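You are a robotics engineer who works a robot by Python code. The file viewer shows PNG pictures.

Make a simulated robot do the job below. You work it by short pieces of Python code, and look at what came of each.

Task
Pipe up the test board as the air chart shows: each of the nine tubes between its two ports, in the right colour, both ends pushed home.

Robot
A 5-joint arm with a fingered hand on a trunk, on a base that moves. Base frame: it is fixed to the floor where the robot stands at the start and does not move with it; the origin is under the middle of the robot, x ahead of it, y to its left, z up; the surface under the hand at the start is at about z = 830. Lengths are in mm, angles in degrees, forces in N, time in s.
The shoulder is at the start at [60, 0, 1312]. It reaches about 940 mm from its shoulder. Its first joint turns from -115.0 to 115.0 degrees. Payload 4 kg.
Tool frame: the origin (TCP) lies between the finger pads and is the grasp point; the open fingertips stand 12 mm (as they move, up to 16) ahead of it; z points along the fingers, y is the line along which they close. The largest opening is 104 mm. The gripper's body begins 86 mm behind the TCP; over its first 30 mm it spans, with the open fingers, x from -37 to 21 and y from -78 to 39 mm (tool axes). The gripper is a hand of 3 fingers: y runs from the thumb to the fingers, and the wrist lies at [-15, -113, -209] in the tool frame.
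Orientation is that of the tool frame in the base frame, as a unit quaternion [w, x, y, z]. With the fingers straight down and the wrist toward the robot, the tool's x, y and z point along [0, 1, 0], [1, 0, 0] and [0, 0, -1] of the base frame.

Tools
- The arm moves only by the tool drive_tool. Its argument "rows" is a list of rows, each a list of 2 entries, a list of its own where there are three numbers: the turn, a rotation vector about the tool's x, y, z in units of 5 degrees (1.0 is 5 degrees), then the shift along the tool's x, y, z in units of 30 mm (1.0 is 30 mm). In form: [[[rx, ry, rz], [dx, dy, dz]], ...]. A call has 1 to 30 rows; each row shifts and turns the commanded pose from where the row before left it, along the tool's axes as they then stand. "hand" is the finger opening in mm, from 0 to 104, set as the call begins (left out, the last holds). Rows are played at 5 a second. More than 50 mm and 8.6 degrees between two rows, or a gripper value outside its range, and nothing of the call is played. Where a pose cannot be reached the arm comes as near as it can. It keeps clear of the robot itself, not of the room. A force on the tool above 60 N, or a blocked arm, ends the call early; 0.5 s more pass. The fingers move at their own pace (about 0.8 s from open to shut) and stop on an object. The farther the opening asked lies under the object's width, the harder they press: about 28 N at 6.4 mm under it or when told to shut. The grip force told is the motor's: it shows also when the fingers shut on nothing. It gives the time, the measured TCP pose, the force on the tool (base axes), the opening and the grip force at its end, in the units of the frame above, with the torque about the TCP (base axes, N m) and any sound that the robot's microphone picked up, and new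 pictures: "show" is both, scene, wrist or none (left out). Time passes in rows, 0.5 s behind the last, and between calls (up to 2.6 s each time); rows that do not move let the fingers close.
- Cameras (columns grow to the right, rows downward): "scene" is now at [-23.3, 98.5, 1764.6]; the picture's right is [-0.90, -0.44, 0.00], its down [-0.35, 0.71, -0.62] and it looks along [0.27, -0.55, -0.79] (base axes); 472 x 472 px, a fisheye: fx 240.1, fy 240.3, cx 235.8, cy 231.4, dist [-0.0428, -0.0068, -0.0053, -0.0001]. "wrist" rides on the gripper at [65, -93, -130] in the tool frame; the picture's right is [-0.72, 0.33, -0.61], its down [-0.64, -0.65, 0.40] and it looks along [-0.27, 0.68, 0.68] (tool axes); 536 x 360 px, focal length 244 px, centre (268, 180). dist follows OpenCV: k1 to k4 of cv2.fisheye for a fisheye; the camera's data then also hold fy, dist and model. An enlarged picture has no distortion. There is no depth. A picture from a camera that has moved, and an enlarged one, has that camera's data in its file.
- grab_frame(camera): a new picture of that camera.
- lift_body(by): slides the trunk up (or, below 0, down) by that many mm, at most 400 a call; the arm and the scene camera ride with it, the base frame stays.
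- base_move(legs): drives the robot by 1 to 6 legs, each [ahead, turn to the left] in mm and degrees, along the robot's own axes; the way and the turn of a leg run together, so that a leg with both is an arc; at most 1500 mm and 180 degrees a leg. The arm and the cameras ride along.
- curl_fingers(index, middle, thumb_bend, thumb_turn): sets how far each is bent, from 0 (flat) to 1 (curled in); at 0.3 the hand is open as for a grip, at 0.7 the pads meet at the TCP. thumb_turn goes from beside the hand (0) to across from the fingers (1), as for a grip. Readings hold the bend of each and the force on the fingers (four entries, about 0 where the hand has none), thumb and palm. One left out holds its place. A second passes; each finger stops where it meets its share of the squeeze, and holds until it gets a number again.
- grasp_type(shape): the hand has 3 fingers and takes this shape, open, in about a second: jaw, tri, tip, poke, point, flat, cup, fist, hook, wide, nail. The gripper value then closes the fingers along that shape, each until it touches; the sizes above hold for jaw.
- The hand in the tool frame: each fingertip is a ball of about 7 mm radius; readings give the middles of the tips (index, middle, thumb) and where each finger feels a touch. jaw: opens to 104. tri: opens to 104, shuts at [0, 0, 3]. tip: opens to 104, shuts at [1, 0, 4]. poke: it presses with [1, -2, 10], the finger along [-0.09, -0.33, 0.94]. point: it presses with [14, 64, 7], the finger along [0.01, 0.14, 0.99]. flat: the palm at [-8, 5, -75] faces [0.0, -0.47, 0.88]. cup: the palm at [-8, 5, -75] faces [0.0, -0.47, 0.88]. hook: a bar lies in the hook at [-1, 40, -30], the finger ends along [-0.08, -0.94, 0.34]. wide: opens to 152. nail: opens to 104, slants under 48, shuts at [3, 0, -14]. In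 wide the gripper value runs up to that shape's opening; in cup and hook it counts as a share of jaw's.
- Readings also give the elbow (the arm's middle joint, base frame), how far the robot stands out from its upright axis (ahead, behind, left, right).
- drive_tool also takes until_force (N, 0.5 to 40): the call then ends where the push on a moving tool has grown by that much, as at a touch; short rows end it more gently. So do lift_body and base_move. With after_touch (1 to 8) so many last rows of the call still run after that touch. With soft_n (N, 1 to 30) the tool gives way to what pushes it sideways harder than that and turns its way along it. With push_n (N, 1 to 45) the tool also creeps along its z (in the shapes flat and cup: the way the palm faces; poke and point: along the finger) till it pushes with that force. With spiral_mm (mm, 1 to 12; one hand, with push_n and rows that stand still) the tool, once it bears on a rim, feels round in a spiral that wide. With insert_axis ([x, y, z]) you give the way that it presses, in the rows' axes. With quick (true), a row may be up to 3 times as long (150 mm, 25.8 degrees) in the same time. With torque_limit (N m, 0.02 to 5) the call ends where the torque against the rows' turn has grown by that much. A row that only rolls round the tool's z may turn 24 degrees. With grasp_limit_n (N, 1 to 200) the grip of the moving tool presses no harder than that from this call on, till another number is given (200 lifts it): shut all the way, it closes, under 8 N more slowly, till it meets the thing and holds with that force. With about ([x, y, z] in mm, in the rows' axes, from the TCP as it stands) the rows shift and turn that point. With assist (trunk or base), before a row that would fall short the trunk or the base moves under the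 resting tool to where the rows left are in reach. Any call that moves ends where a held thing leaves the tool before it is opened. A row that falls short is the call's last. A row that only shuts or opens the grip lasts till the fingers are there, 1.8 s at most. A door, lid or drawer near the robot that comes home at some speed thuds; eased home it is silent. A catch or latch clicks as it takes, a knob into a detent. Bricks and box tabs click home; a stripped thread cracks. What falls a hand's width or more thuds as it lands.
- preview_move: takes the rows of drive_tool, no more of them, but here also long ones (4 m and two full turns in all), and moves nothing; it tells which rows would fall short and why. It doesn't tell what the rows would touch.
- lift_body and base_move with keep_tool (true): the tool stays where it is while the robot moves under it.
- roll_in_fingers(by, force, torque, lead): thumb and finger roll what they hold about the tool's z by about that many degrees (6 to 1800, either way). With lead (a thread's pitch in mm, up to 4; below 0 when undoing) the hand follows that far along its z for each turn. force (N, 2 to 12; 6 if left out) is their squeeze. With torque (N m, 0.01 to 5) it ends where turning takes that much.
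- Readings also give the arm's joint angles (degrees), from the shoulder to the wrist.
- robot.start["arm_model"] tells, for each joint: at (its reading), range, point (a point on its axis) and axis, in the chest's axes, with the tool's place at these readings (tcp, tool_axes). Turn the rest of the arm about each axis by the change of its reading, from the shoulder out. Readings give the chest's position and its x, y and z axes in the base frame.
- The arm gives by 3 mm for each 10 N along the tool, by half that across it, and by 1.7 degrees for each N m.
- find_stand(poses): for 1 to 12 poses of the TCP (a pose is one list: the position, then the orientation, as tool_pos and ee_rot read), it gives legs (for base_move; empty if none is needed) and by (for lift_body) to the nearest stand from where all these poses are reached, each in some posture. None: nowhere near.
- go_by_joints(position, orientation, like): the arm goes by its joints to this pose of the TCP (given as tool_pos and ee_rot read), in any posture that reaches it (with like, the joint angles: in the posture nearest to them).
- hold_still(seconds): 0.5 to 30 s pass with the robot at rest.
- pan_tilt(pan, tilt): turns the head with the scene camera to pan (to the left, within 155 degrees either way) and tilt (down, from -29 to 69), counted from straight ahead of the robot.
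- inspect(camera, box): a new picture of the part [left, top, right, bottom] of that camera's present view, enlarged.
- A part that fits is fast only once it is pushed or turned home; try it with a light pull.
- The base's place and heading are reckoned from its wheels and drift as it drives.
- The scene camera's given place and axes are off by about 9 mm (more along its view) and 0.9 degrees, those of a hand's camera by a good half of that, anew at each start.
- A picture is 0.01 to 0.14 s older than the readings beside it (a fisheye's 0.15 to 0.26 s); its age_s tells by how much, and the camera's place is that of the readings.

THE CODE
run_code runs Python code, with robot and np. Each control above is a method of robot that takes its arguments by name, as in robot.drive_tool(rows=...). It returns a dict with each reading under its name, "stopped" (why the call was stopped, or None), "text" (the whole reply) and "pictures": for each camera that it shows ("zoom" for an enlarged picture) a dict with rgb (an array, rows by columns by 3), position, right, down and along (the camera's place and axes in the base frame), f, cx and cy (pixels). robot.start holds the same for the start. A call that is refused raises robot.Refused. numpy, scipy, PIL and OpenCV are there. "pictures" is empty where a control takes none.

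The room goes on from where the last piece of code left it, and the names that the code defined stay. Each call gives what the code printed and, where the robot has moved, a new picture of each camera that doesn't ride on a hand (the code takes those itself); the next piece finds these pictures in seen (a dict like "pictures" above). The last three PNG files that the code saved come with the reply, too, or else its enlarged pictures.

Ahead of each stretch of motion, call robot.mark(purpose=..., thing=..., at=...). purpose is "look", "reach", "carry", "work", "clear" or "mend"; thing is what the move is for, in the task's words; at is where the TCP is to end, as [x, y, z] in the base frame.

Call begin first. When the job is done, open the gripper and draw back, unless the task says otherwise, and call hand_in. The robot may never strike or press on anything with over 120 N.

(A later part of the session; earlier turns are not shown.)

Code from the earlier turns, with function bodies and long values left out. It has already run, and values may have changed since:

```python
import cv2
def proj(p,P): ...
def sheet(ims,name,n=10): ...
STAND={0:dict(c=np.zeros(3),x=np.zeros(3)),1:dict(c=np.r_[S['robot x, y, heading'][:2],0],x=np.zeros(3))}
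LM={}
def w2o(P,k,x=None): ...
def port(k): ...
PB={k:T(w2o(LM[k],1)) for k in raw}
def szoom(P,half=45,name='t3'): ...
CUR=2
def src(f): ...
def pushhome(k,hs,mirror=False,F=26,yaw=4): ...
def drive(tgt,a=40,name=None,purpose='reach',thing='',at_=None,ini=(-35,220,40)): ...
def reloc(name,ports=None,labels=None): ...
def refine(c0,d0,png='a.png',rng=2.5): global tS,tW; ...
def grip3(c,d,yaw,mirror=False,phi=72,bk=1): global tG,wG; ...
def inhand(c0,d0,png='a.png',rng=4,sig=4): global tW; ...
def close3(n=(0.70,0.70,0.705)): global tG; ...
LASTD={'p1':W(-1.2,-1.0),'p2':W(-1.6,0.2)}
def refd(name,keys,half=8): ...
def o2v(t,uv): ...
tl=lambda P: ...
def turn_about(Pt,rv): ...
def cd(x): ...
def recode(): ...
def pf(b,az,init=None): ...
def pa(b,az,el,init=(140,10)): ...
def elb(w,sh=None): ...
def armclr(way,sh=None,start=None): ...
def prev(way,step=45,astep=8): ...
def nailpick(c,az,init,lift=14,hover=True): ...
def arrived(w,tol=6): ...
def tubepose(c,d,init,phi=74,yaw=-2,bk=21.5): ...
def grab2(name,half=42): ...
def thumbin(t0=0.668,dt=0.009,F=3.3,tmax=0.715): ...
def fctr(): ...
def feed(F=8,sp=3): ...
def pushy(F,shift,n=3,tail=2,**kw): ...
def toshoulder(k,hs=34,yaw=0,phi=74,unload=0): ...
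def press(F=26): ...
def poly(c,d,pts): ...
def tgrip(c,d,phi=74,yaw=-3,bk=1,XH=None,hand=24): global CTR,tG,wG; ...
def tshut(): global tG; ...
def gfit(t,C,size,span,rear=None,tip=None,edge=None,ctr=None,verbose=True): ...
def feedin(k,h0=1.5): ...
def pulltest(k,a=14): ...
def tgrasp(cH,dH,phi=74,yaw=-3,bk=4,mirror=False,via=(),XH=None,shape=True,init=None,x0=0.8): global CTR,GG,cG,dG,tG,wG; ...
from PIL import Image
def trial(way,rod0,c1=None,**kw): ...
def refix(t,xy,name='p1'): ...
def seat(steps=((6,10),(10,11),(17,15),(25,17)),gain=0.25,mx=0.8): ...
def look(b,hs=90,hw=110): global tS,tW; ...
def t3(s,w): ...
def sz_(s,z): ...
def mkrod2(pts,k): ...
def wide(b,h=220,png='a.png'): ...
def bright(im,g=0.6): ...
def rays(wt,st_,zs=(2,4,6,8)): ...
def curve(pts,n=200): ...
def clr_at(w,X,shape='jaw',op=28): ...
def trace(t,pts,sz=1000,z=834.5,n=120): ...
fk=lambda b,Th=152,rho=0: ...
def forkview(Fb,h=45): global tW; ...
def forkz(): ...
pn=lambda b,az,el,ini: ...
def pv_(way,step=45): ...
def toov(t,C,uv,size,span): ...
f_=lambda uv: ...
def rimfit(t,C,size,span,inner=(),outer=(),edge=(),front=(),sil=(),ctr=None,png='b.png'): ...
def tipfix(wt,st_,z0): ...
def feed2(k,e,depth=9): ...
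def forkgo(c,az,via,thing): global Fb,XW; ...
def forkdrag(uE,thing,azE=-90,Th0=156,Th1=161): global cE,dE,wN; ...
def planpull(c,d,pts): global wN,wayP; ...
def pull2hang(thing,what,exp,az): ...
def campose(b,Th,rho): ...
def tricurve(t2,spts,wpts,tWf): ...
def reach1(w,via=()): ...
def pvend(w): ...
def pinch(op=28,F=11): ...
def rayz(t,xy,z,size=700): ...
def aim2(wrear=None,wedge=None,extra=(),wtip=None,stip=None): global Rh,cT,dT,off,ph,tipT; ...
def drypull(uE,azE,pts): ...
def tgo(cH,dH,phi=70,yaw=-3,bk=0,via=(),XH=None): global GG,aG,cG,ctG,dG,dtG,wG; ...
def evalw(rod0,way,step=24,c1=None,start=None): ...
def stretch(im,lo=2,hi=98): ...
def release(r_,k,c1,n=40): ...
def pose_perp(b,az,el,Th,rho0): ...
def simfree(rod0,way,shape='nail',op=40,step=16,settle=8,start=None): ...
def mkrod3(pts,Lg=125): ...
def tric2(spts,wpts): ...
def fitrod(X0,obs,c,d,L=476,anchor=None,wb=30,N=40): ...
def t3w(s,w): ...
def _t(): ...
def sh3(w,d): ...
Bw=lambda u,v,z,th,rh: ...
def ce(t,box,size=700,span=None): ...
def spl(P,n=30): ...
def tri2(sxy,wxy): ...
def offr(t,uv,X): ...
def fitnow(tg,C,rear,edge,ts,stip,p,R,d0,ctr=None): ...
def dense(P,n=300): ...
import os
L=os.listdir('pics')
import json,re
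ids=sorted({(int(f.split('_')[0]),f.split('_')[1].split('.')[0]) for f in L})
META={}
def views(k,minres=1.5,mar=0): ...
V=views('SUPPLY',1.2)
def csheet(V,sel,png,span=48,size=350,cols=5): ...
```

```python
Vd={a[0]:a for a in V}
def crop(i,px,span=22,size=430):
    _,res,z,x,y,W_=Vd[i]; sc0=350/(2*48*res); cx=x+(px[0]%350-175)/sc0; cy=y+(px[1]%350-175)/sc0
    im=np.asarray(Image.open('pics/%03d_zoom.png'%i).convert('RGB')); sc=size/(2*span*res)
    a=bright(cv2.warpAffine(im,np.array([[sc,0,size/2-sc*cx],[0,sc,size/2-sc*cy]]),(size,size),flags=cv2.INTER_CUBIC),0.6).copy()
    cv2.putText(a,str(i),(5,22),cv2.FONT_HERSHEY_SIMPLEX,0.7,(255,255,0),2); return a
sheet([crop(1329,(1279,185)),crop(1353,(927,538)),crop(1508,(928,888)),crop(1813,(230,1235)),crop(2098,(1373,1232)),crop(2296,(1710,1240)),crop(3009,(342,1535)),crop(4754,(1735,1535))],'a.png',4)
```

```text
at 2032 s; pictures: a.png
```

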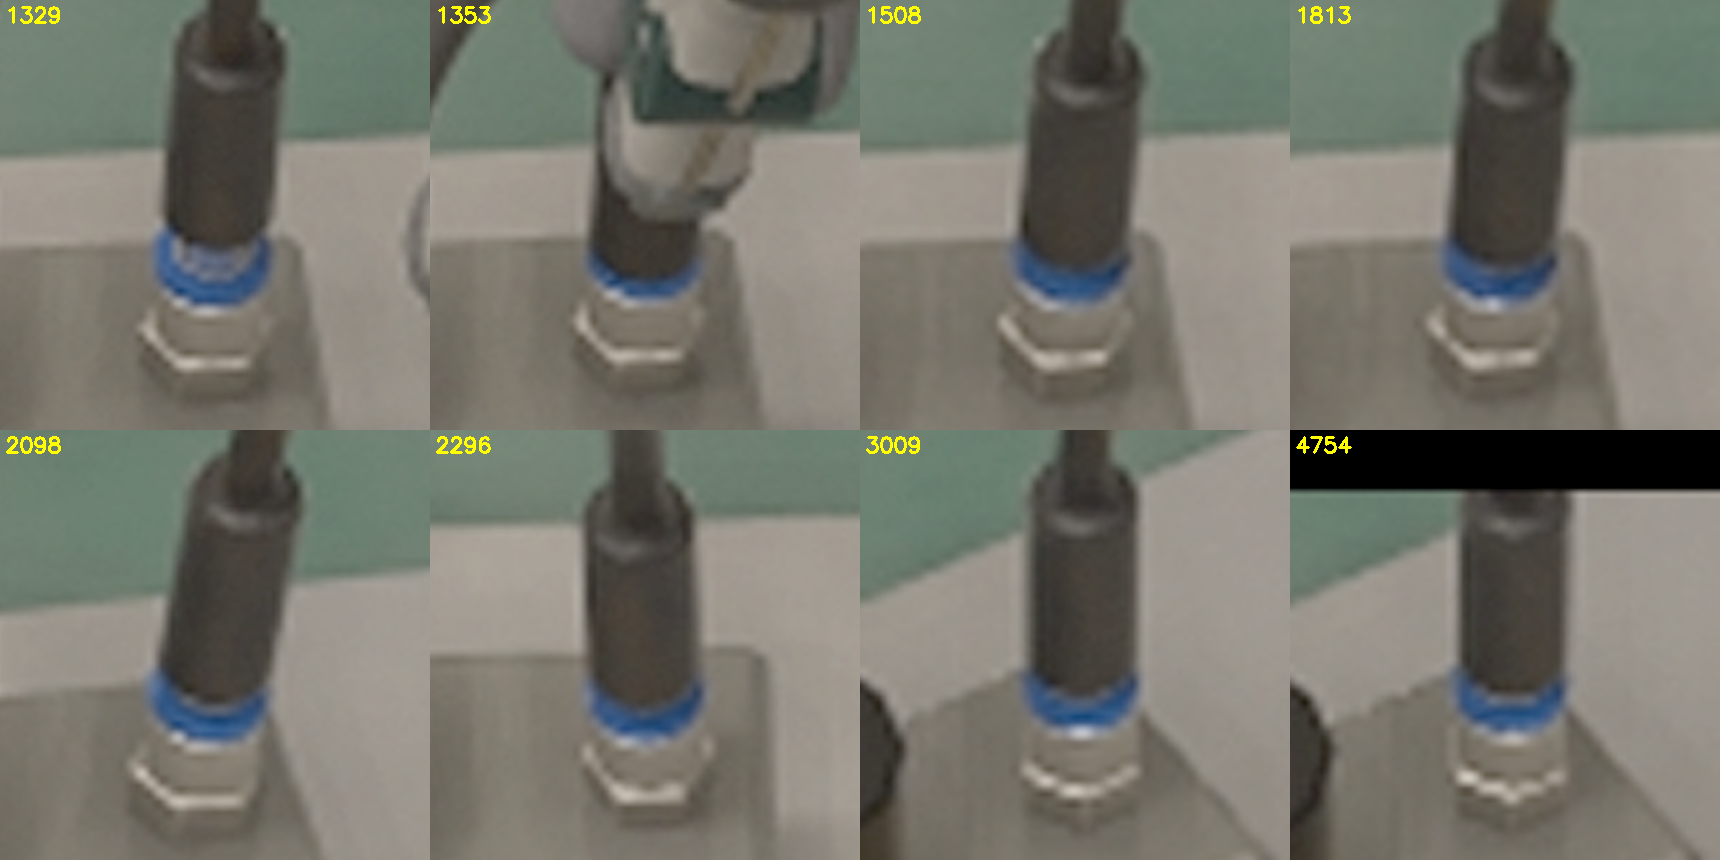

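```python
V4=views('4A',1.3); print([(a[0],float(a[1]),a[2]) for a in V4 if a[0]>1400])
```

```text
[(1429, 2.0, 879), (1435, 2.0, 879), (1443, 2.0, 879), (1449, 2.0, 879), (1508, 1.5, 879), (1512, 1.5, 879), (1518, 2.0, 879), (1522, 1.6, 879), (1528, 2.0, 879), (1533, 2.0, 879), (1811, 2.0, 879), (1813, 1.4, 879), (1821, 2.0, 879), (1855, 2.0, 879), (1861, 2.0, 879), (1868, 2.0, 879), (1987, 1.8, 937), (2040, 1.9, 915), (2043, 1.9, 915), (2073, 2.8, 485), (2075, 1.9, 915), (2089, 2.7, 485), (2101, 1.6, 923), (2191, 1.7, 584), (2194, 1.7, 584), (2198, 3.0, 186), (2200, 1.9, 923), (2207, 3.7, 177), (2209, 1.9, 923), (2214, 3.7, 170), (2216, 1.9, 924), (2222, 3.6, 178), (2224, 1.9, 926), (2229, 1.9, 922), (2233, 6.1, 185), (2299, 1.9, 928), (2300, 1.8, 928), (2422, 1.9, 928), (2427, 1.9, 928), (2435, 1.9, 928), (2438, 1.9, 928), (2442, 1.9, 928), (2483, 1.9, 928), (2489, 1.9, 928), (2544, 1.9, 931), (2774, 1.9, 928), (2780, 1.9, 928), (2787, 1.9, 928), (2795, 1.9, 931), (2801, 1.9, 931), (2807, 1.9, 930), (2813, 1.9, 930), (2821, 1.9, 928), (2831, 1.9, 930), (3012, 1.6, 1076), (3060, 1.6, 1076), (3066, 1.6, 1076), (3073, 1.6, 1076), (3079, 1.6, 1076), (3085, 1.6, 1076), (3092, 1.6, 1076), (3141, 2.4, 247), (3143, 1.6, 1076), (3149, 3.9, 247), (3152, 1.6, 1076), (3156, 2.9, 241), (3158, 1.6, 1076), (3162, 3.2, 234), (3164, 1.6, 1076), (3168, 3.2, 232), (3170, 1.6, 1076), (3176, 3.2, 227), (3178, 1.6, 1078), (3182, 3.2, 229), (3184, 1.6, 1076), (3188, 3.2, 224), (3190, 1.6, 1077), (3214, 6.2, 323), (3415, 1.6, 1076), (3421, 1.6, 1076), (3428, 1.6, 1076), (3436, 1.6, 1077), (3521, 4.2, 231), (3525, 2.8, 228), (3527, 1.6, 1076), (3531, 3.5, 219), (3533, 1.6, 1076), (3538, 3.5, 216), (3540, 1.6, 1076), (3546, 3.5, 209), (3548, 1.6, 1078), (3552, 3.1, 210), (3554, 1.6, 1076), (3559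, 3.2, 202), (3561, 1.6, 1078), (3565, 1.6, 1079), (3571, 3.2, 209), (3573, 1.6, 1078), (3577, 3.2, 205), (3579, 1.6, 1077), (3583, 3.1, 207), (3585, 1.6, 1075), (3590, 2.9, 222), (3592, 1.6, 1075), (3596, 1.4, 1075), (3599, 2.9, 222), (3601, 1.6, 1075), (3605, 4.1, 208), (3609, 4.6, 209), (3614, 3.3, 204), (3616, 1.6, 1078), (3626, 5.9, 208), (3768, 1.6, 1076), (3794, 1.6, 1076), (3802, 1.6, 1076), (3852, 1.6, 1076), (3855, 2.4, 247), (3857, 1.6, 1076), (3863, 1.6, 1076), (3869, 1.6, 1076), (3876, 1.6, 1076), (3882, 1.6, 1076), (3888, 1.6, 1076), (3894, 1.6, 1076), (3901, 1.6, 1076), (3909, 1.6, 1077), (3915, 1.6, 1077), (3921, 1.6, 1077), (3927, 1.6, 1078), (4134, 3.0, 201), (4136, 1.6, 1076), (4140, 4.1, 194), (4142, 1.6, 1076), (4147, 4.1, 191), (4149, 1.6, 1076), (4155, 3.4, 182), (4157, 1.6, 1078), (4162, 6.6, 183), (4164, 1.4, 1076), (4379, 1.6, 1076), (4384, 2.7, 228), (4386, 1.6, 1076), (4392, 1.6, 1076), (4400, 1.6, 1076), (4408, 1.6, 1077), (4418, 1.6, 1076), (4647, 1.6, 1076), (4649, 1.6, 1076), (4651, 1.6, 1076), (4653, 1.6, 1076), (4655, 1.6, 1076), (4657, 1.6, 1076), (4659, 1.6, 1076), (4661, 1.6, 1076), (4663, 1.6, 1076), (4667, 1.6, 1076), (4673, 1.6, 1076), (4681, 1.4, 1076), (4686, 1.6, 1076), (4688, 1.6, 1076), (4690, 1.6, 1076), (4692, 1.6, 1076), (4694, 1.6, 1076), (4696, 1.6, 1076), (4698, 1.6, 1076), (4716, 1.6, 1076), (4718, 1.6, 1076), (4720, 1.6, 1076), (4722, 1.6, 1076), (4724, 1.6, 1076), (4726, 1.6, 1076), (4728, 1.6, 1076), (4730, 1.6, 1076), (4732, 1.6, 1076), (4734, 1.6, 1076), (4736, 1.6, 1076), (4738, 1.6, 1076), (4740, 1.6, 1076), (4742, 1.6, 1076), (4744, 1.6, 1076), (4746, 1.6, 1076)]
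at 2032 s; pictures: none, as the robot has not moved
```

```python
def page(sel,png,size=290,cols=6):
    ims=[]
    for i,c in sel:
        im=Image.open('pics/%03d_%s.png'%(i,c)).convert('RGB'); s=size/max(im.size); im=im.resize((int(im.size[0]*s),int(im.size[1]*s)),Image.BICUBIC); a=np.zeros((size,size,3),'uint8'); a[:im.size[1],:im.size[0]]=np.asarray(im)
        a=bright(a,0.75).copy(); cv2.putText(a,str(i),(5,22),cv2.FONT_HERSHEY_SIMPLEX,0.7,(255,255,0),2); ims.append(a)
    sheet(ims,png,cols)
sel=[x for x in ids if 1343<=x[0]<=1510 and x[1]=='zoom']; print(len(sel)); page(sel[:36],'a.png'); page(sel[36:72],'b.png')
```

```text
46
at 2032 s; pictures: a.png, b.png
```

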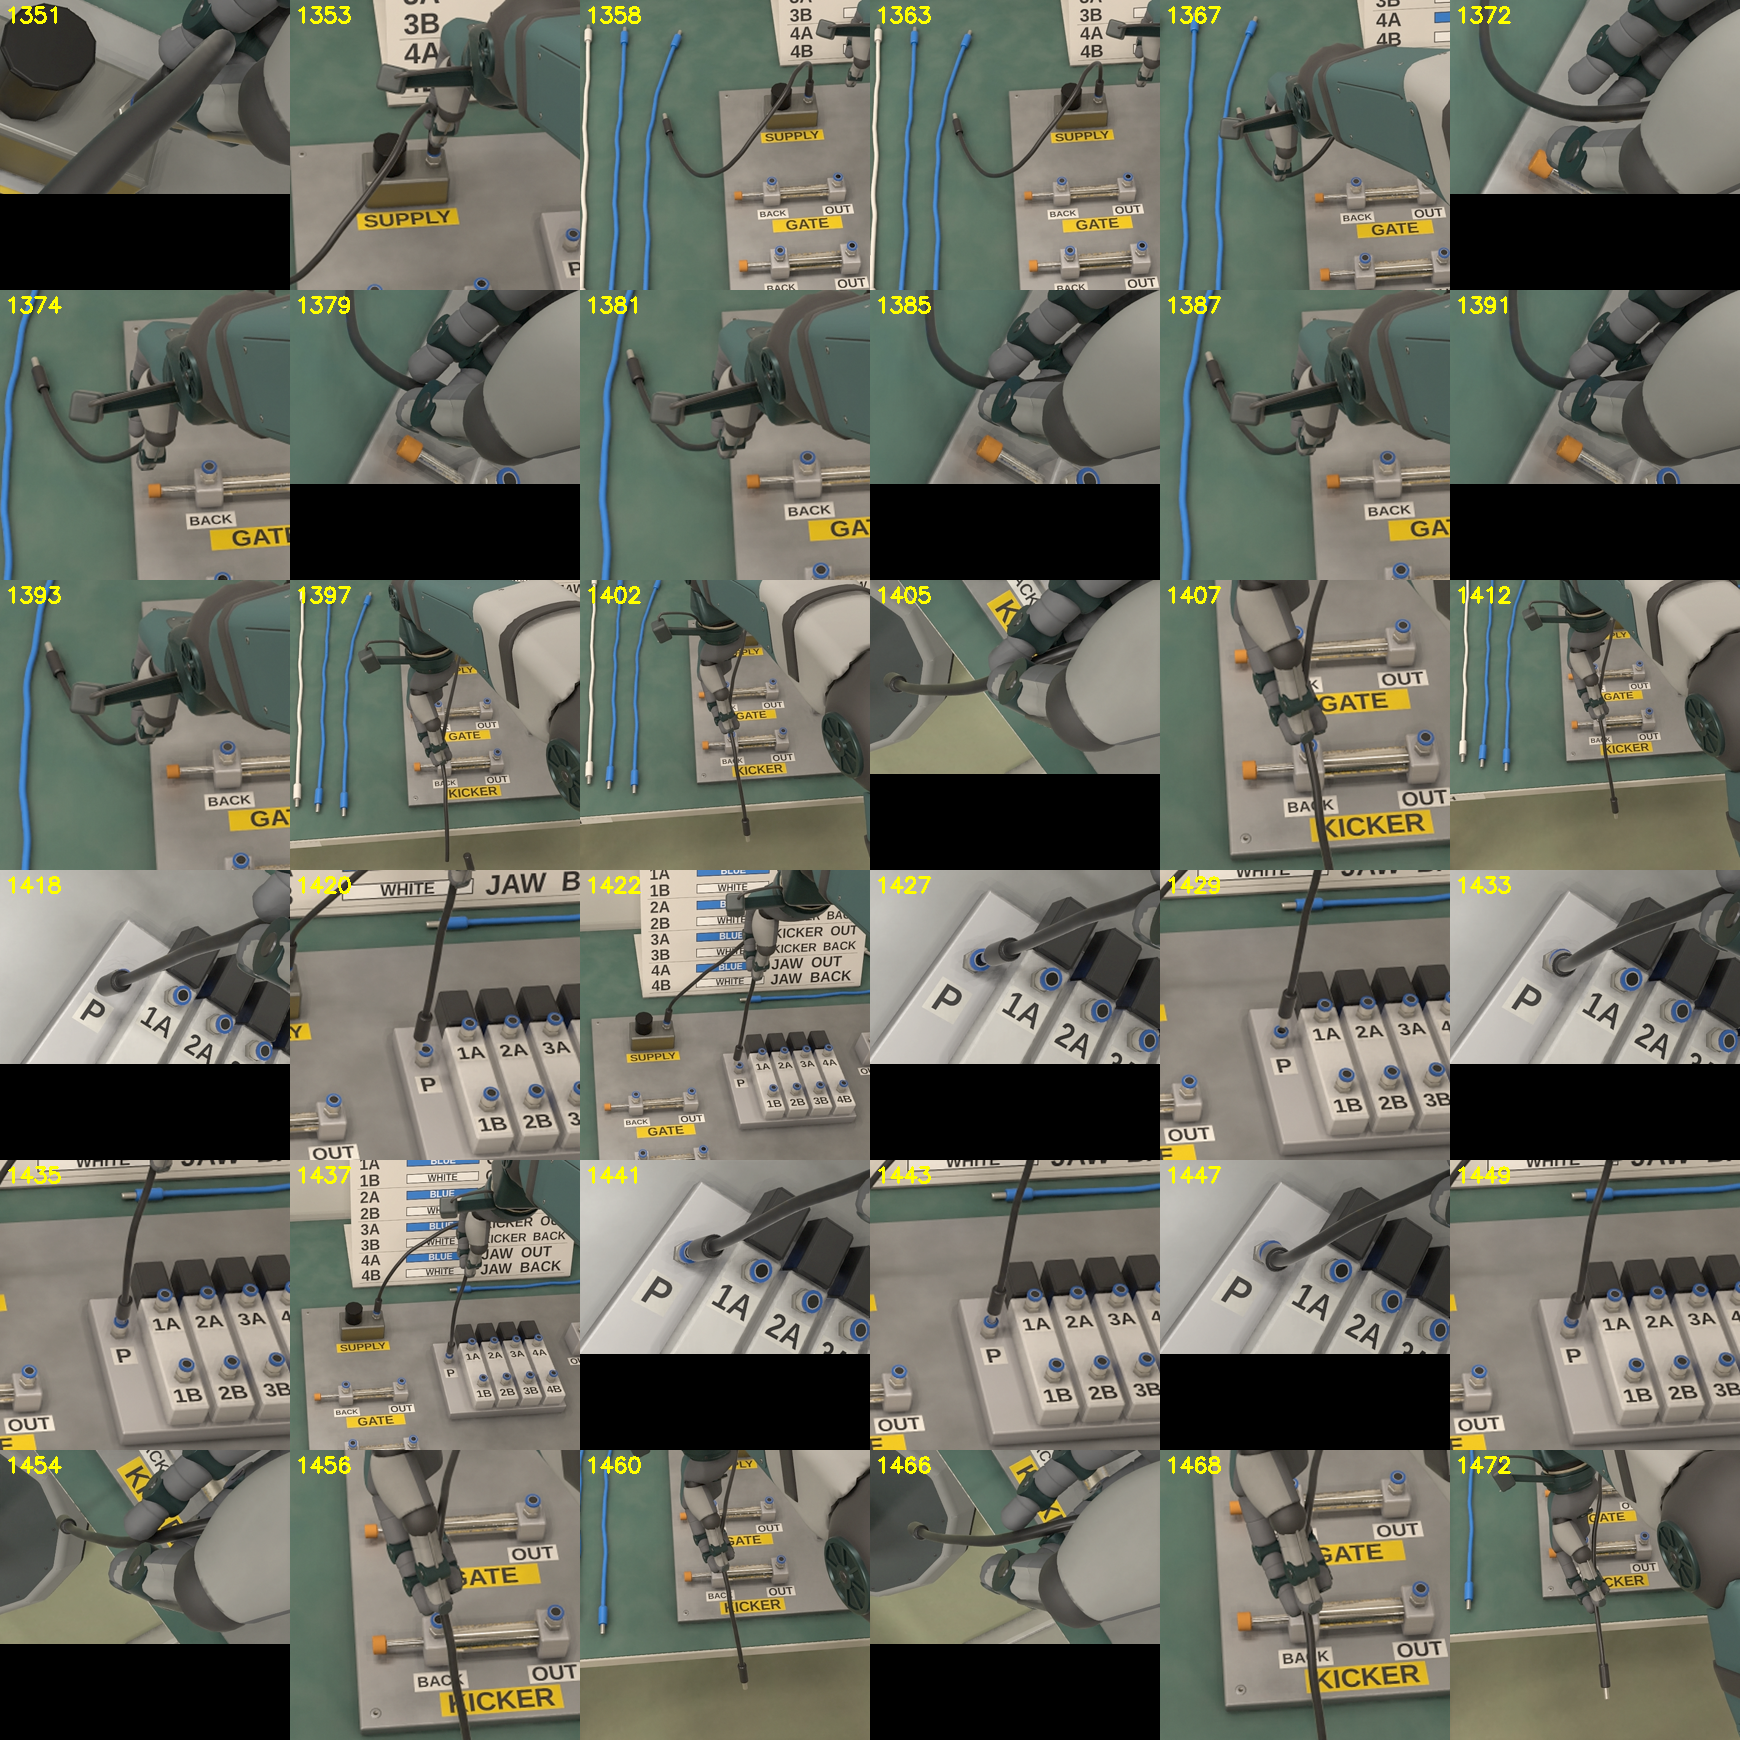

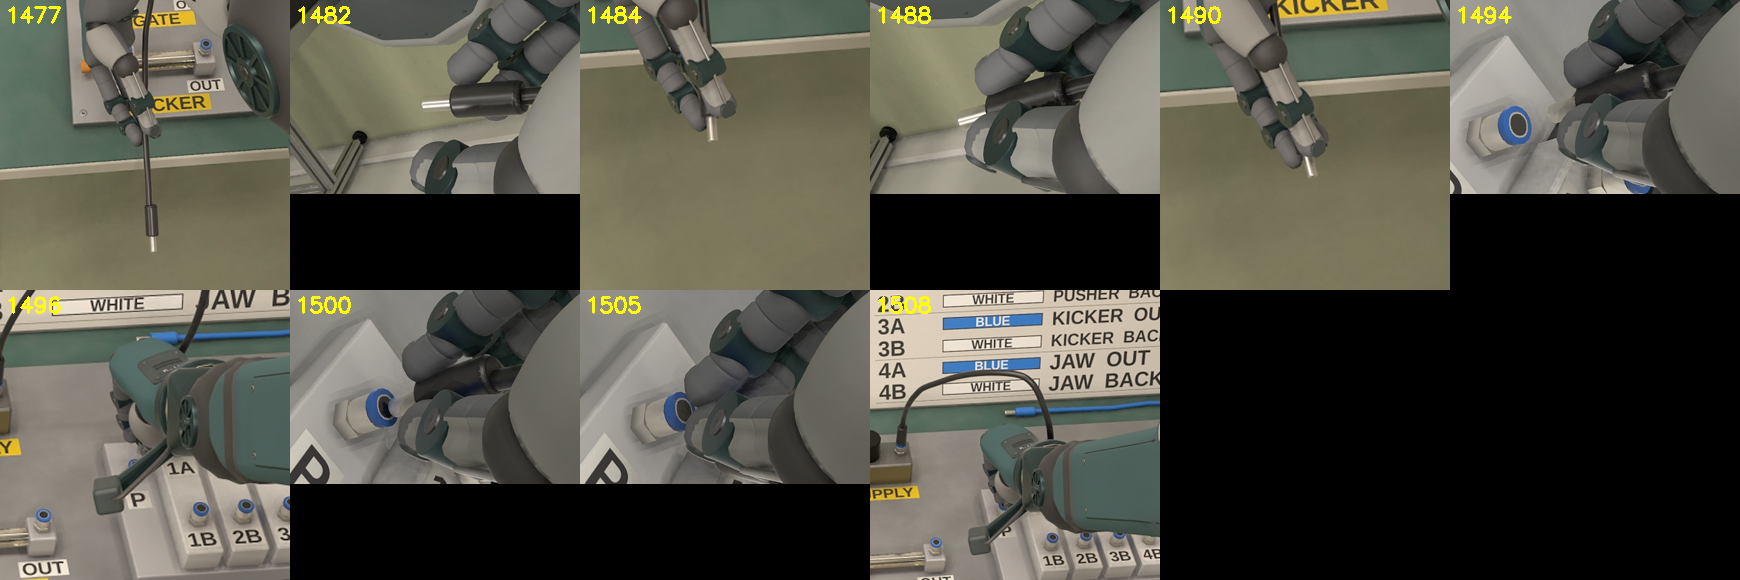

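```python
def crop2(i,xy,span=22,size=430,ref=290,res=None,k='SUPPLY'):
    im=np.asarray(Image.open('pics/%03d_zoom.png'%i).convert('RGB')); s=max(im.shape[:2])/ref; m=META[i]
    res=m['f']/((LM[k]-np.array(m['position']))@m['along']); cx,cy=(xy[0]%ref)*s,(xy[1]%ref)*s; sc=size/(2*span*res)
    a=bright(cv2.warpAffine(im,np.array([[sc,0,size/2-sc*cx],[0,sc,size/2-sc*cy]]),(size,size),flags=cv2.INTER_CUBIC),0.6).copy()
    cv2.putText(a,str(i),(5,22),cv2.FONT_HERSHEY_SIMPLEX,0.7,(255,255,0),2); return a
sheet([crop2(1358,(809,93)),crop2(1363,(1099,93)),crop2(1422,(668,1019)),crop2(1437,(377,1310))],'a.png',4)
csheet(V4,{2207,2214,2216,2222,2224,2229,2233,2299,2300,2422,2442,2544,2774,2831,3012,3141,3149,3214,3521,3626,4162,4384,4746,4379,3768},'b.png',span=55)
```

```text
at 2032 s; pictures: a.png, b.png
```

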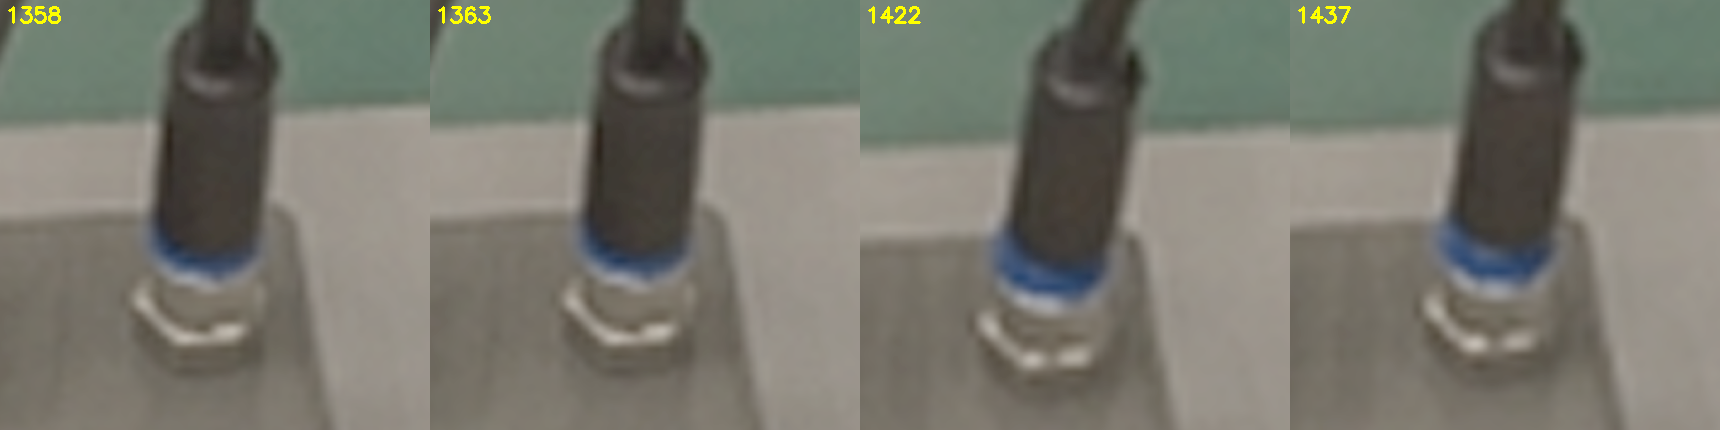

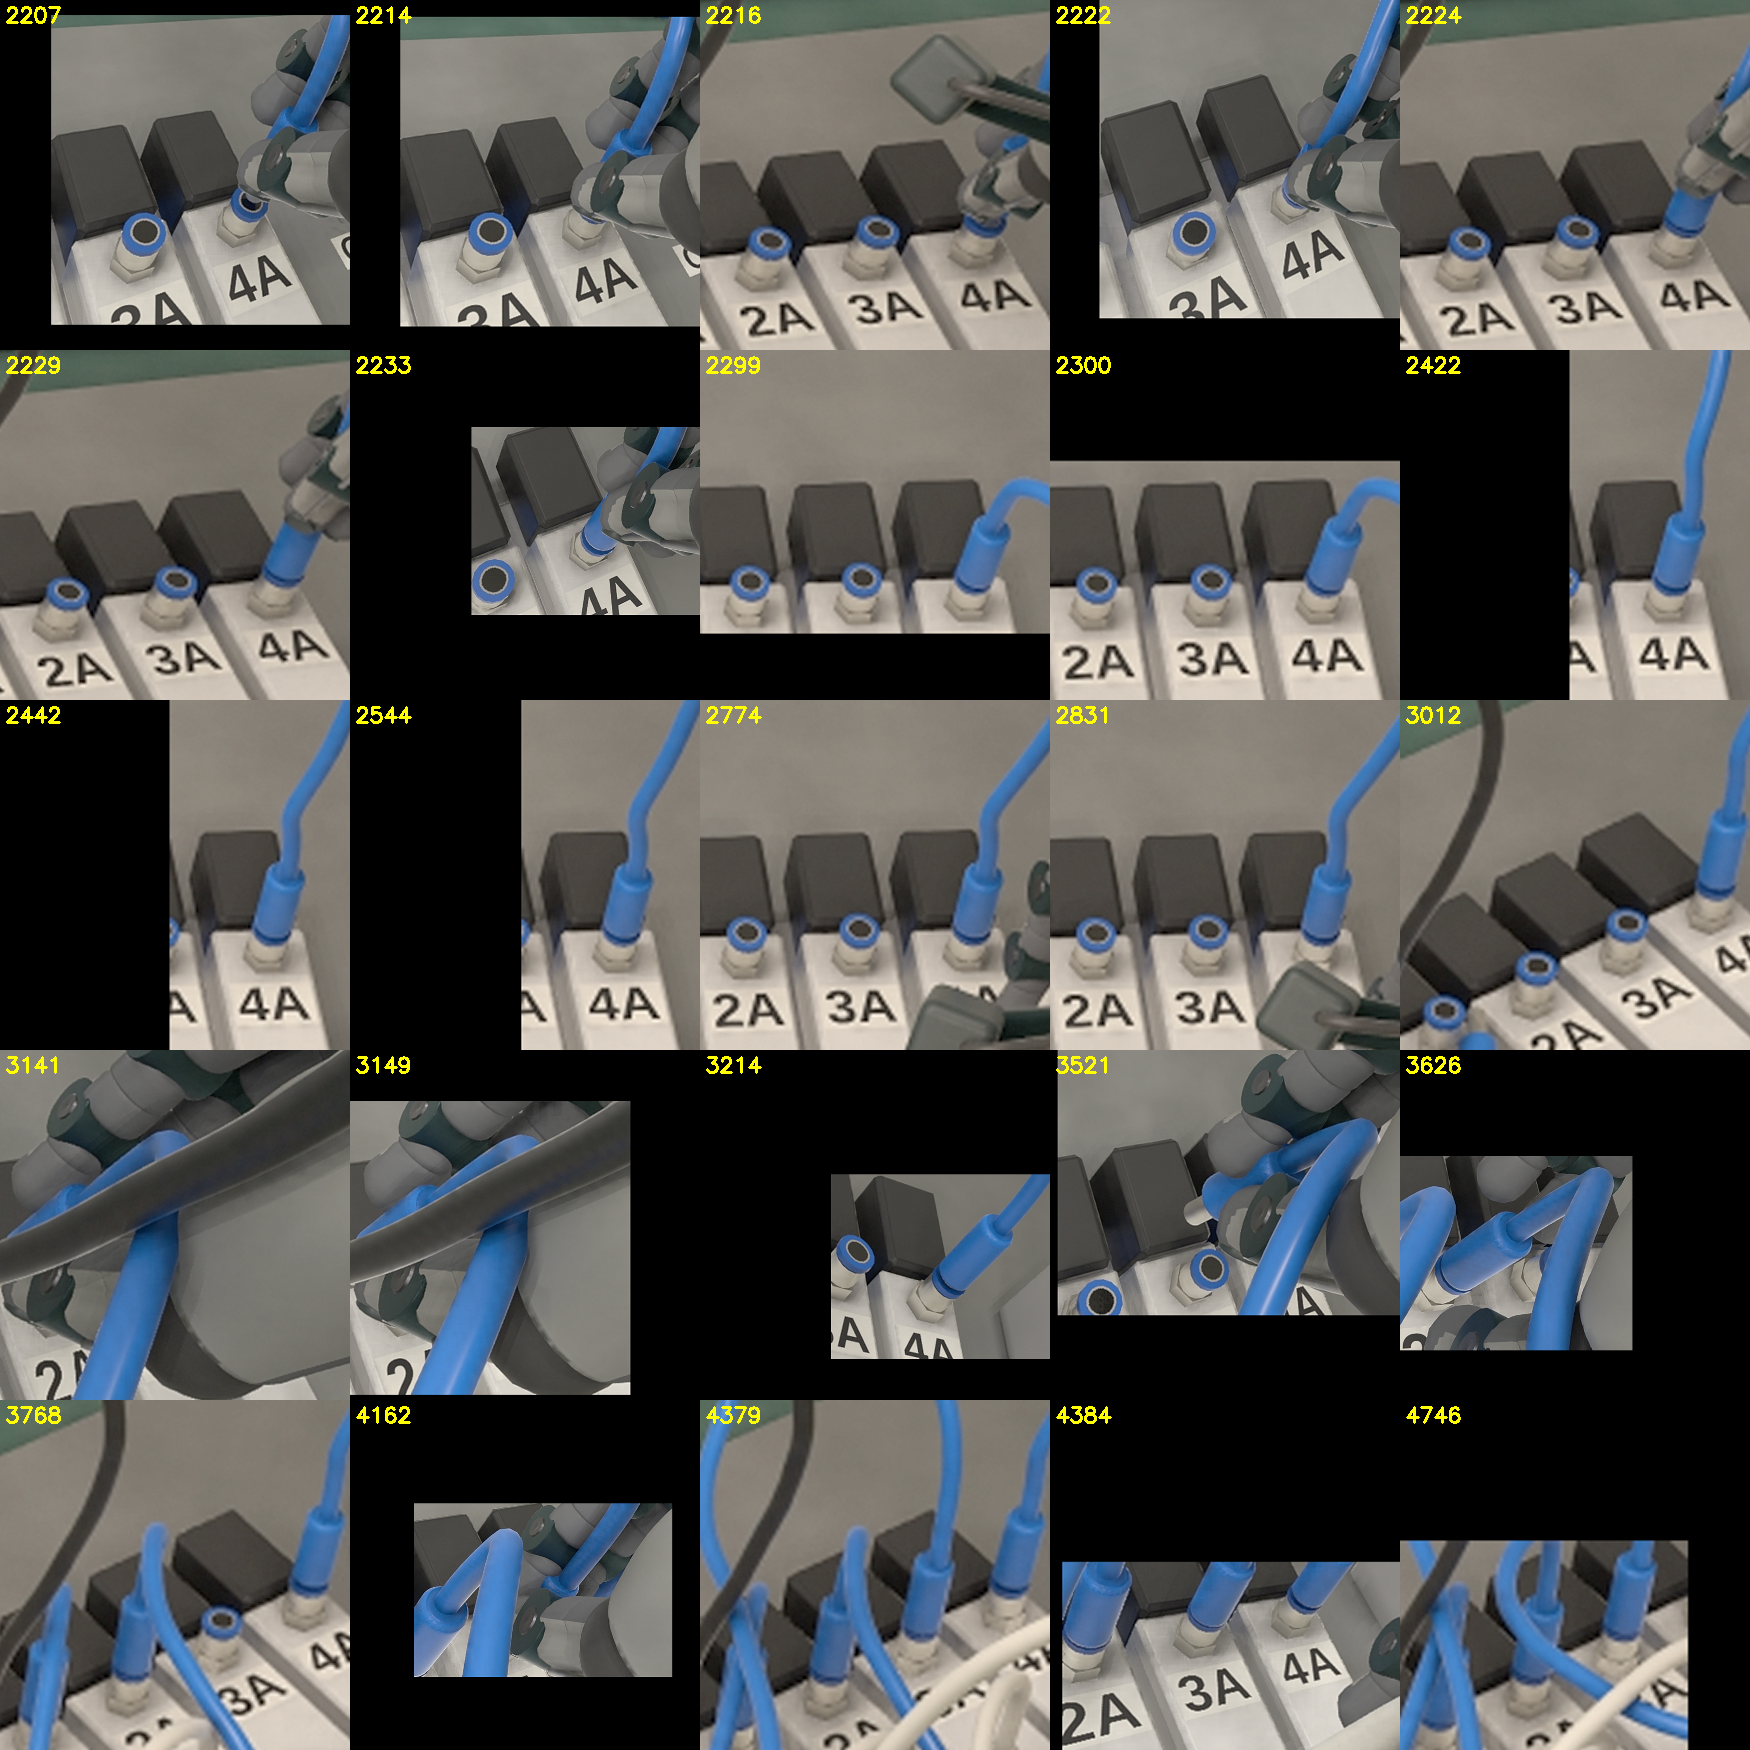

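```python
Vd={a[0]:a for a in V4}
def crop3(i,px,span=20,size=430,sp0=55):
    _,res,z,x,y,W_=Vd[i]; sc0=350/(2*sp0*res); cx=x+(px[0]%350-175)/sc0; cy=y+(px[1]%350-175)/sc0
    im=np.asarray(Image.open('pics/%03d_zoom.png'%i).convert('RGB')); sc=size/(2*span*res)
    a=bright(cv2.warpAffine(im,np.array([[sc,0,size/2-sc*cx],[0,sc,size/2-sc*cy]]),(size,size),flags=cv2.INTER_CUBIC),0.7).copy()
    cv2.putText(a,str(i),(5,22),cv2.FONT_HERSHEY_SIMPLEX,0.7,(255,255,0),2); return a
sheet([crop3(2224,(1686,222)),crop3(2229,(286,572)),crop3(2300,(1328,578)),crop3(2831,(1322,932)),crop3(2233,(600,540)),crop3(3214,(950,1278)),crop3(3626,(1455,1278)),crop3(4384,(1305,1600))],'a.png',4)
sel=[x for x in ids if 2205<=x[0]<=2240]; print(sel)
```

```text
[(2206, 'wrist'), (2207, 'zoom'), (2208, 'scene'), (2209, 'zoom'), (2210, 'scene'), (2213, 'wrist'), (2214, 'zoom'), (2215, 'scene'), (2216, 'zoom'), (2217, 'scene'), (2221, 'wrist'), (2222, 'zoom'), (2223, 'scene'), (2224, 'zoom'), (2225, 'scene'), (2228, 'scene'), (2229, 'zoom'), (2230, 'scene'), (2232, 'wrist'), (2233, 'zoom'), (2236, 'scene'), (2237, 'zoom'), (2238, 'scene'), (2239, 'scene'), (2240, 'zoom')]
at 2032 s; pictures: a.png
```

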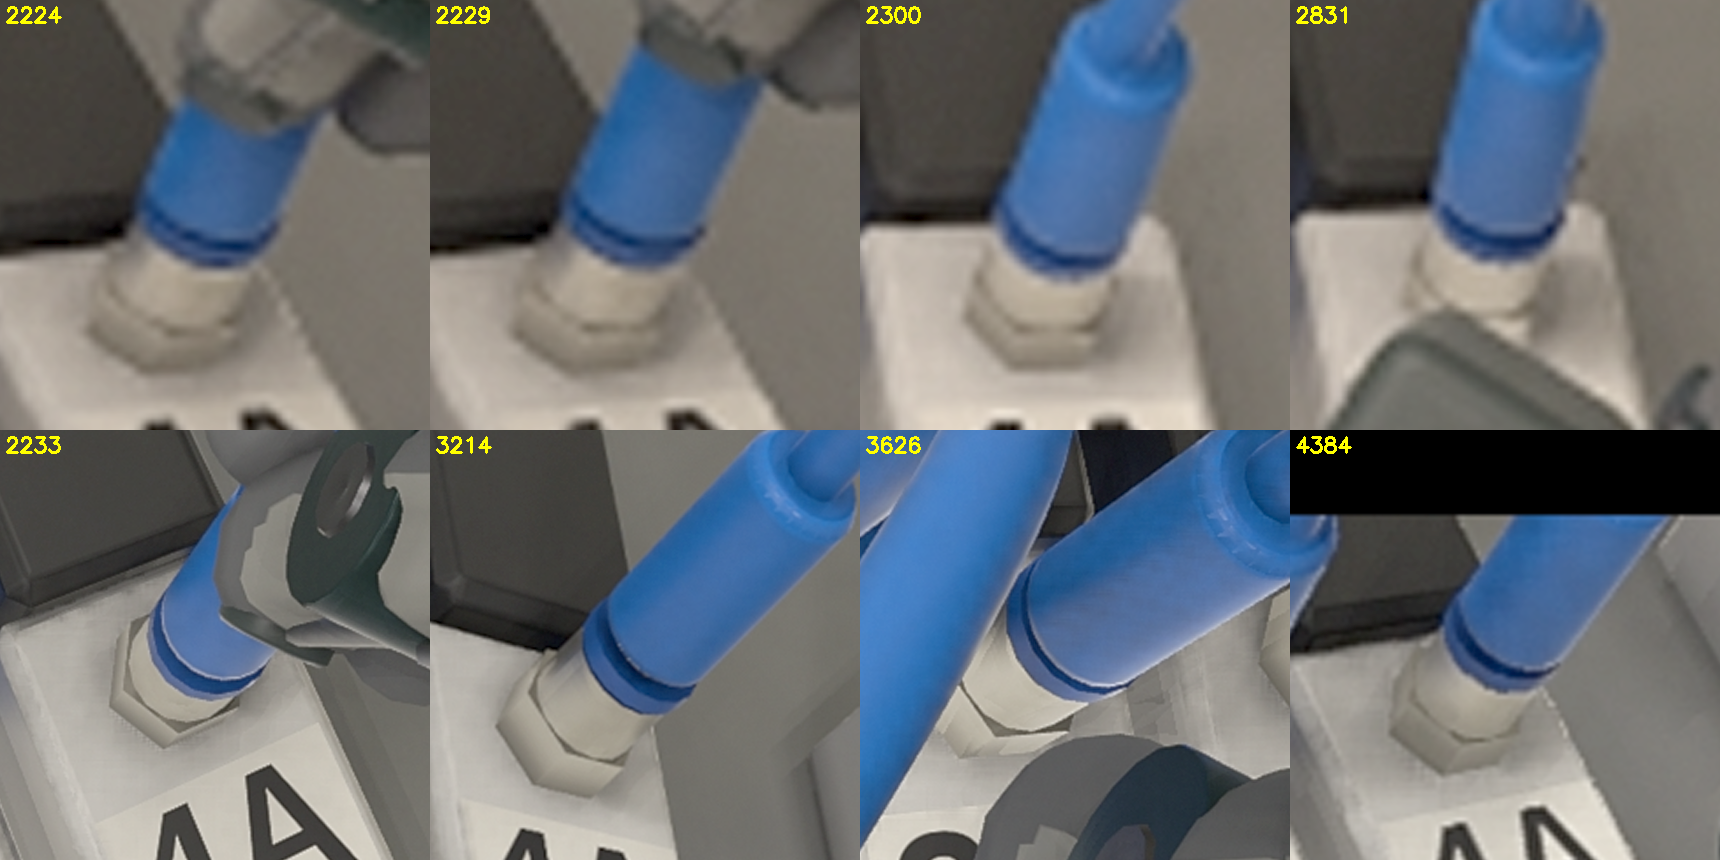

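```python
sheet([crop3(2216,(984,225),span=14),crop3(2224,(1686,222),span=14),crop3(2229,(286,572),span=14),crop3(2214,(585,215),span=14)],'a.png',4)
# SUPPLY: same stand, register on the hex nut, then on the sleeve top
def patch(i,res_out=12,size=520):
    m=META[i]; P=LM['SUPPLY']+[0,0,8]; v=P-np.array(m['position']); z=v@m['along']; x=m['f']*(v@m['right'])/z+m['cx']; y=m['f']*(v@m['down'])/z+m['cy']
    # re-render as a camera looking straight at the port
    a=v/np.linalg.norm(v); r_=np.cross(a,[0,0,1]); r_/=np.linalg.norm(r_); d_=np.cross(a,r_)
    g=(np.mgrid[0:size,0:size]-size/2)/res_out; D=v[None,None]+g[1][...,None]*r_+g[0][...,None]*d_
    zz=D@np.array(m['along']); X=m['f']*(D@np.array(m['right']))/zz+m['cx']; Y=m['f']*(D@np.array(m['down']))/zz+m['cy']
    im=np.asarray(Image.open('pics/%03d_zoom.png'%i).convert('RGB'))
    return cv2.remap(im,X.astype('float32'),Y.astype('float32'),cv2.INTER_CUBIC),np.linalg.norm(a[:2])
ims=[]
for i in (1329,1358,1363,1422,1437,1508,1512,1813):
    p_,cs=patch(i,9,430); p_=bright(p_,0.6).copy(); cv2.putText(p_,'%d %.2f'%(i,cs),(5,22),cv2.FONT_HERSHEY_SIMPLEX,0.7,(255,255,0),2); ims.append(p_)
sheet(ims,'b.png',4)
```

```text
at 2032 s; pictures: a.png, b.png
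```

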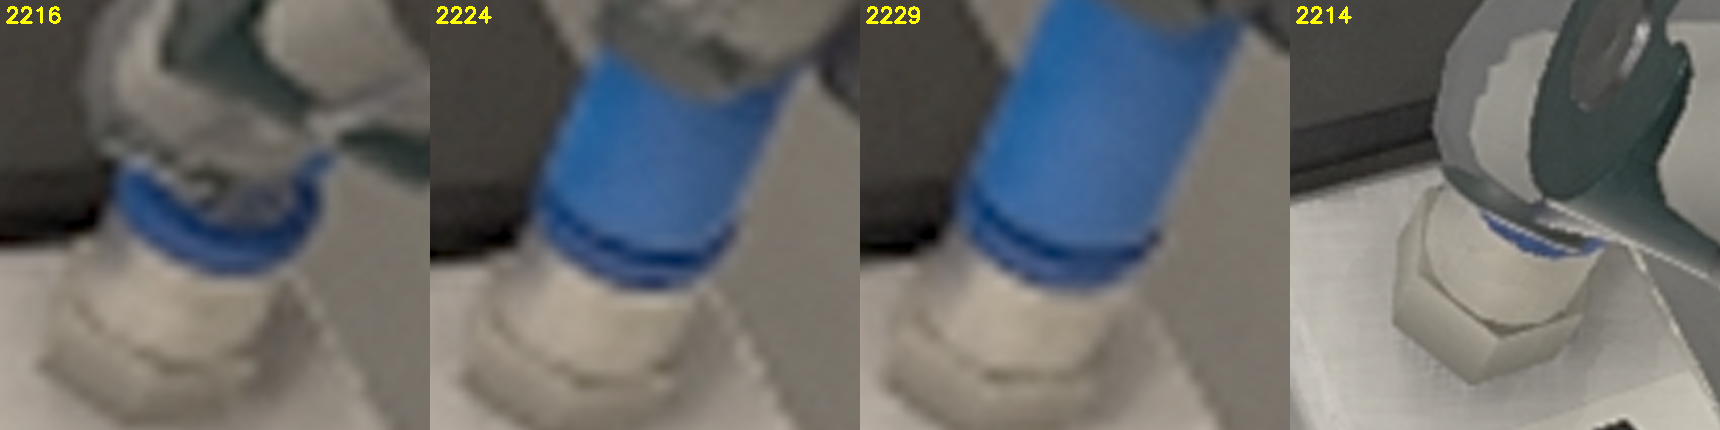

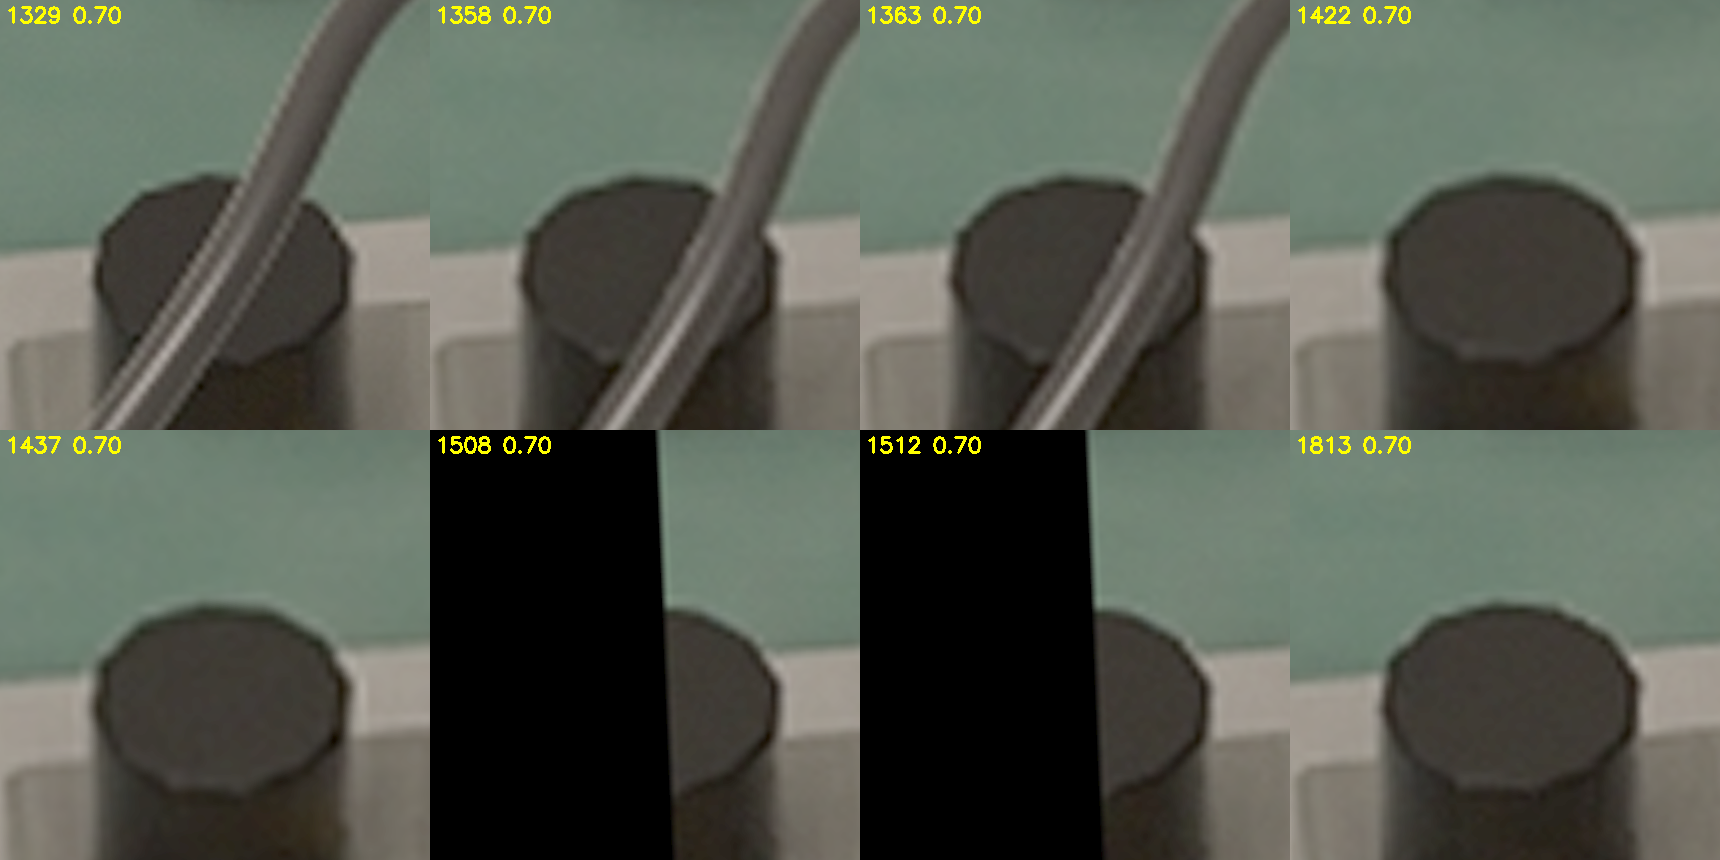

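```python
def patch(i,P,res_out=12,size=520,dx=0,dy=0):
    m=META[i]; v=P-np.array(m['position']); a=v/np.linalg.norm(v); r_=np.cross(a,[0,0,1]); r_/=np.linalg.norm(r_); d_=np.cross(a,r_)
    g=(np.mgrid[0:size,0:size]-size/2)/res_out; D=v[None,None]+(g[1][...,None]+dx)*r_+(g[0][...,None]+dy)*d_
    zz=D@np.array(m['along']); X=m['f']*(D@np.array(m['right']))/zz+m['cx']; Y=m['f']*(D@np.array(m['down']))/zz+m['cy']
    im=np.asarray(Image.open('pics/%03d_zoom.png'%i).convert('RGB'))
    return cv2.remap(im,X.astype('float32'),Y.astype('float32'),cv2.INTER_CUBIC)
PP={i:patch(i,LM['SUPPLY']+[0,0,8],10,430,dx=38,dy=6) for i in (1329,1358,1363,1422,1437,1508,1512,1813)}
ims=[]
for i,p_ in PP.items():
    p_=bright(p_,0.6).copy(); cv2.putText(p_,'%d'%i,(5,22),cv2.FONT_HERSHEY_SIMPLEX,0.7,(255,255,0),2); ims.append(p_)
sheet(ims,'b.png',4)
```

```text
at 2032 s; pictures: b.png
```

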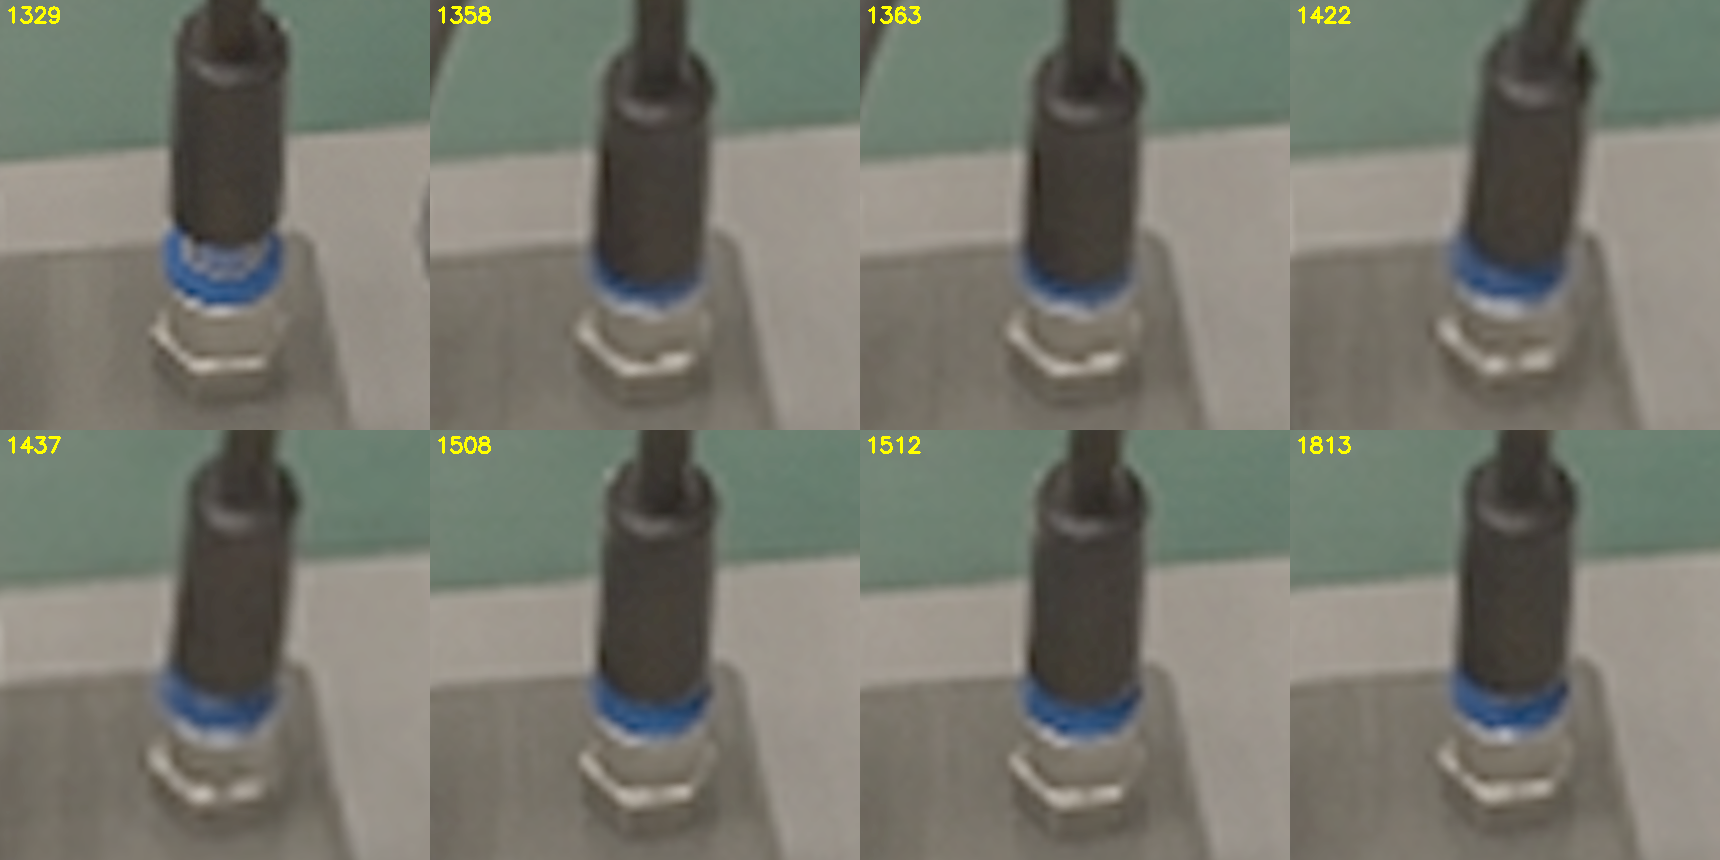

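```python
def upright(k,n=4,res_out=16,W_=280,H_=560):
    P=port(k)+LASTD['p2']; acc=[]
    for j in range(n):
        t=szoom(P+[0,0,8],24,'k11'); v=P+[0,0,9]-t['position']; a=v/np.linalg.norm(v); r_=np.cross(a,[0,0,1]); r_/=np.linalg.norm(r_); d_=np.cross(a,r_); cs=np.linalg.norm(a[:2])
        gy=(np.arange(H_)-H_/2)/res_out*cs*1.25+2.5; gx=(np.arange(W_)-W_/2)/res_out*1.1
        D=P+[0,0,9]+gx[None,:,None]*r_+gy[:,None,None]*d_; uv=proj(t,D.reshape(-1,3)).reshape(H_,W_,2)-0.5
        acc.append(cv2.remap(np.asarray(t['rgb']).astype('uint8'),uv[...,0].astype('float32'),uv[...,1].astype('float32'),cv2.INTER_CUBIC).astype(float))
    return np.mean(acc,0)
UP={k:upright(k) for k in PB}   # 12.8 px per mm of height
def lab(k):
    im=bright(UP[k],0.65).copy(); cv2.putText(im,k,(5,22),cv2.FONT_HERSHEY_SIMPLEX,0.7,(255,255,0),2); return im
ks=list(PB)
sheet([lab(k) for k in ks[:12]],'a.png',6); sheet([lab(k) for k in ks[12:]],'b.png',6)
```

```text
at 2032 s; pictures: a.png, b.png
```

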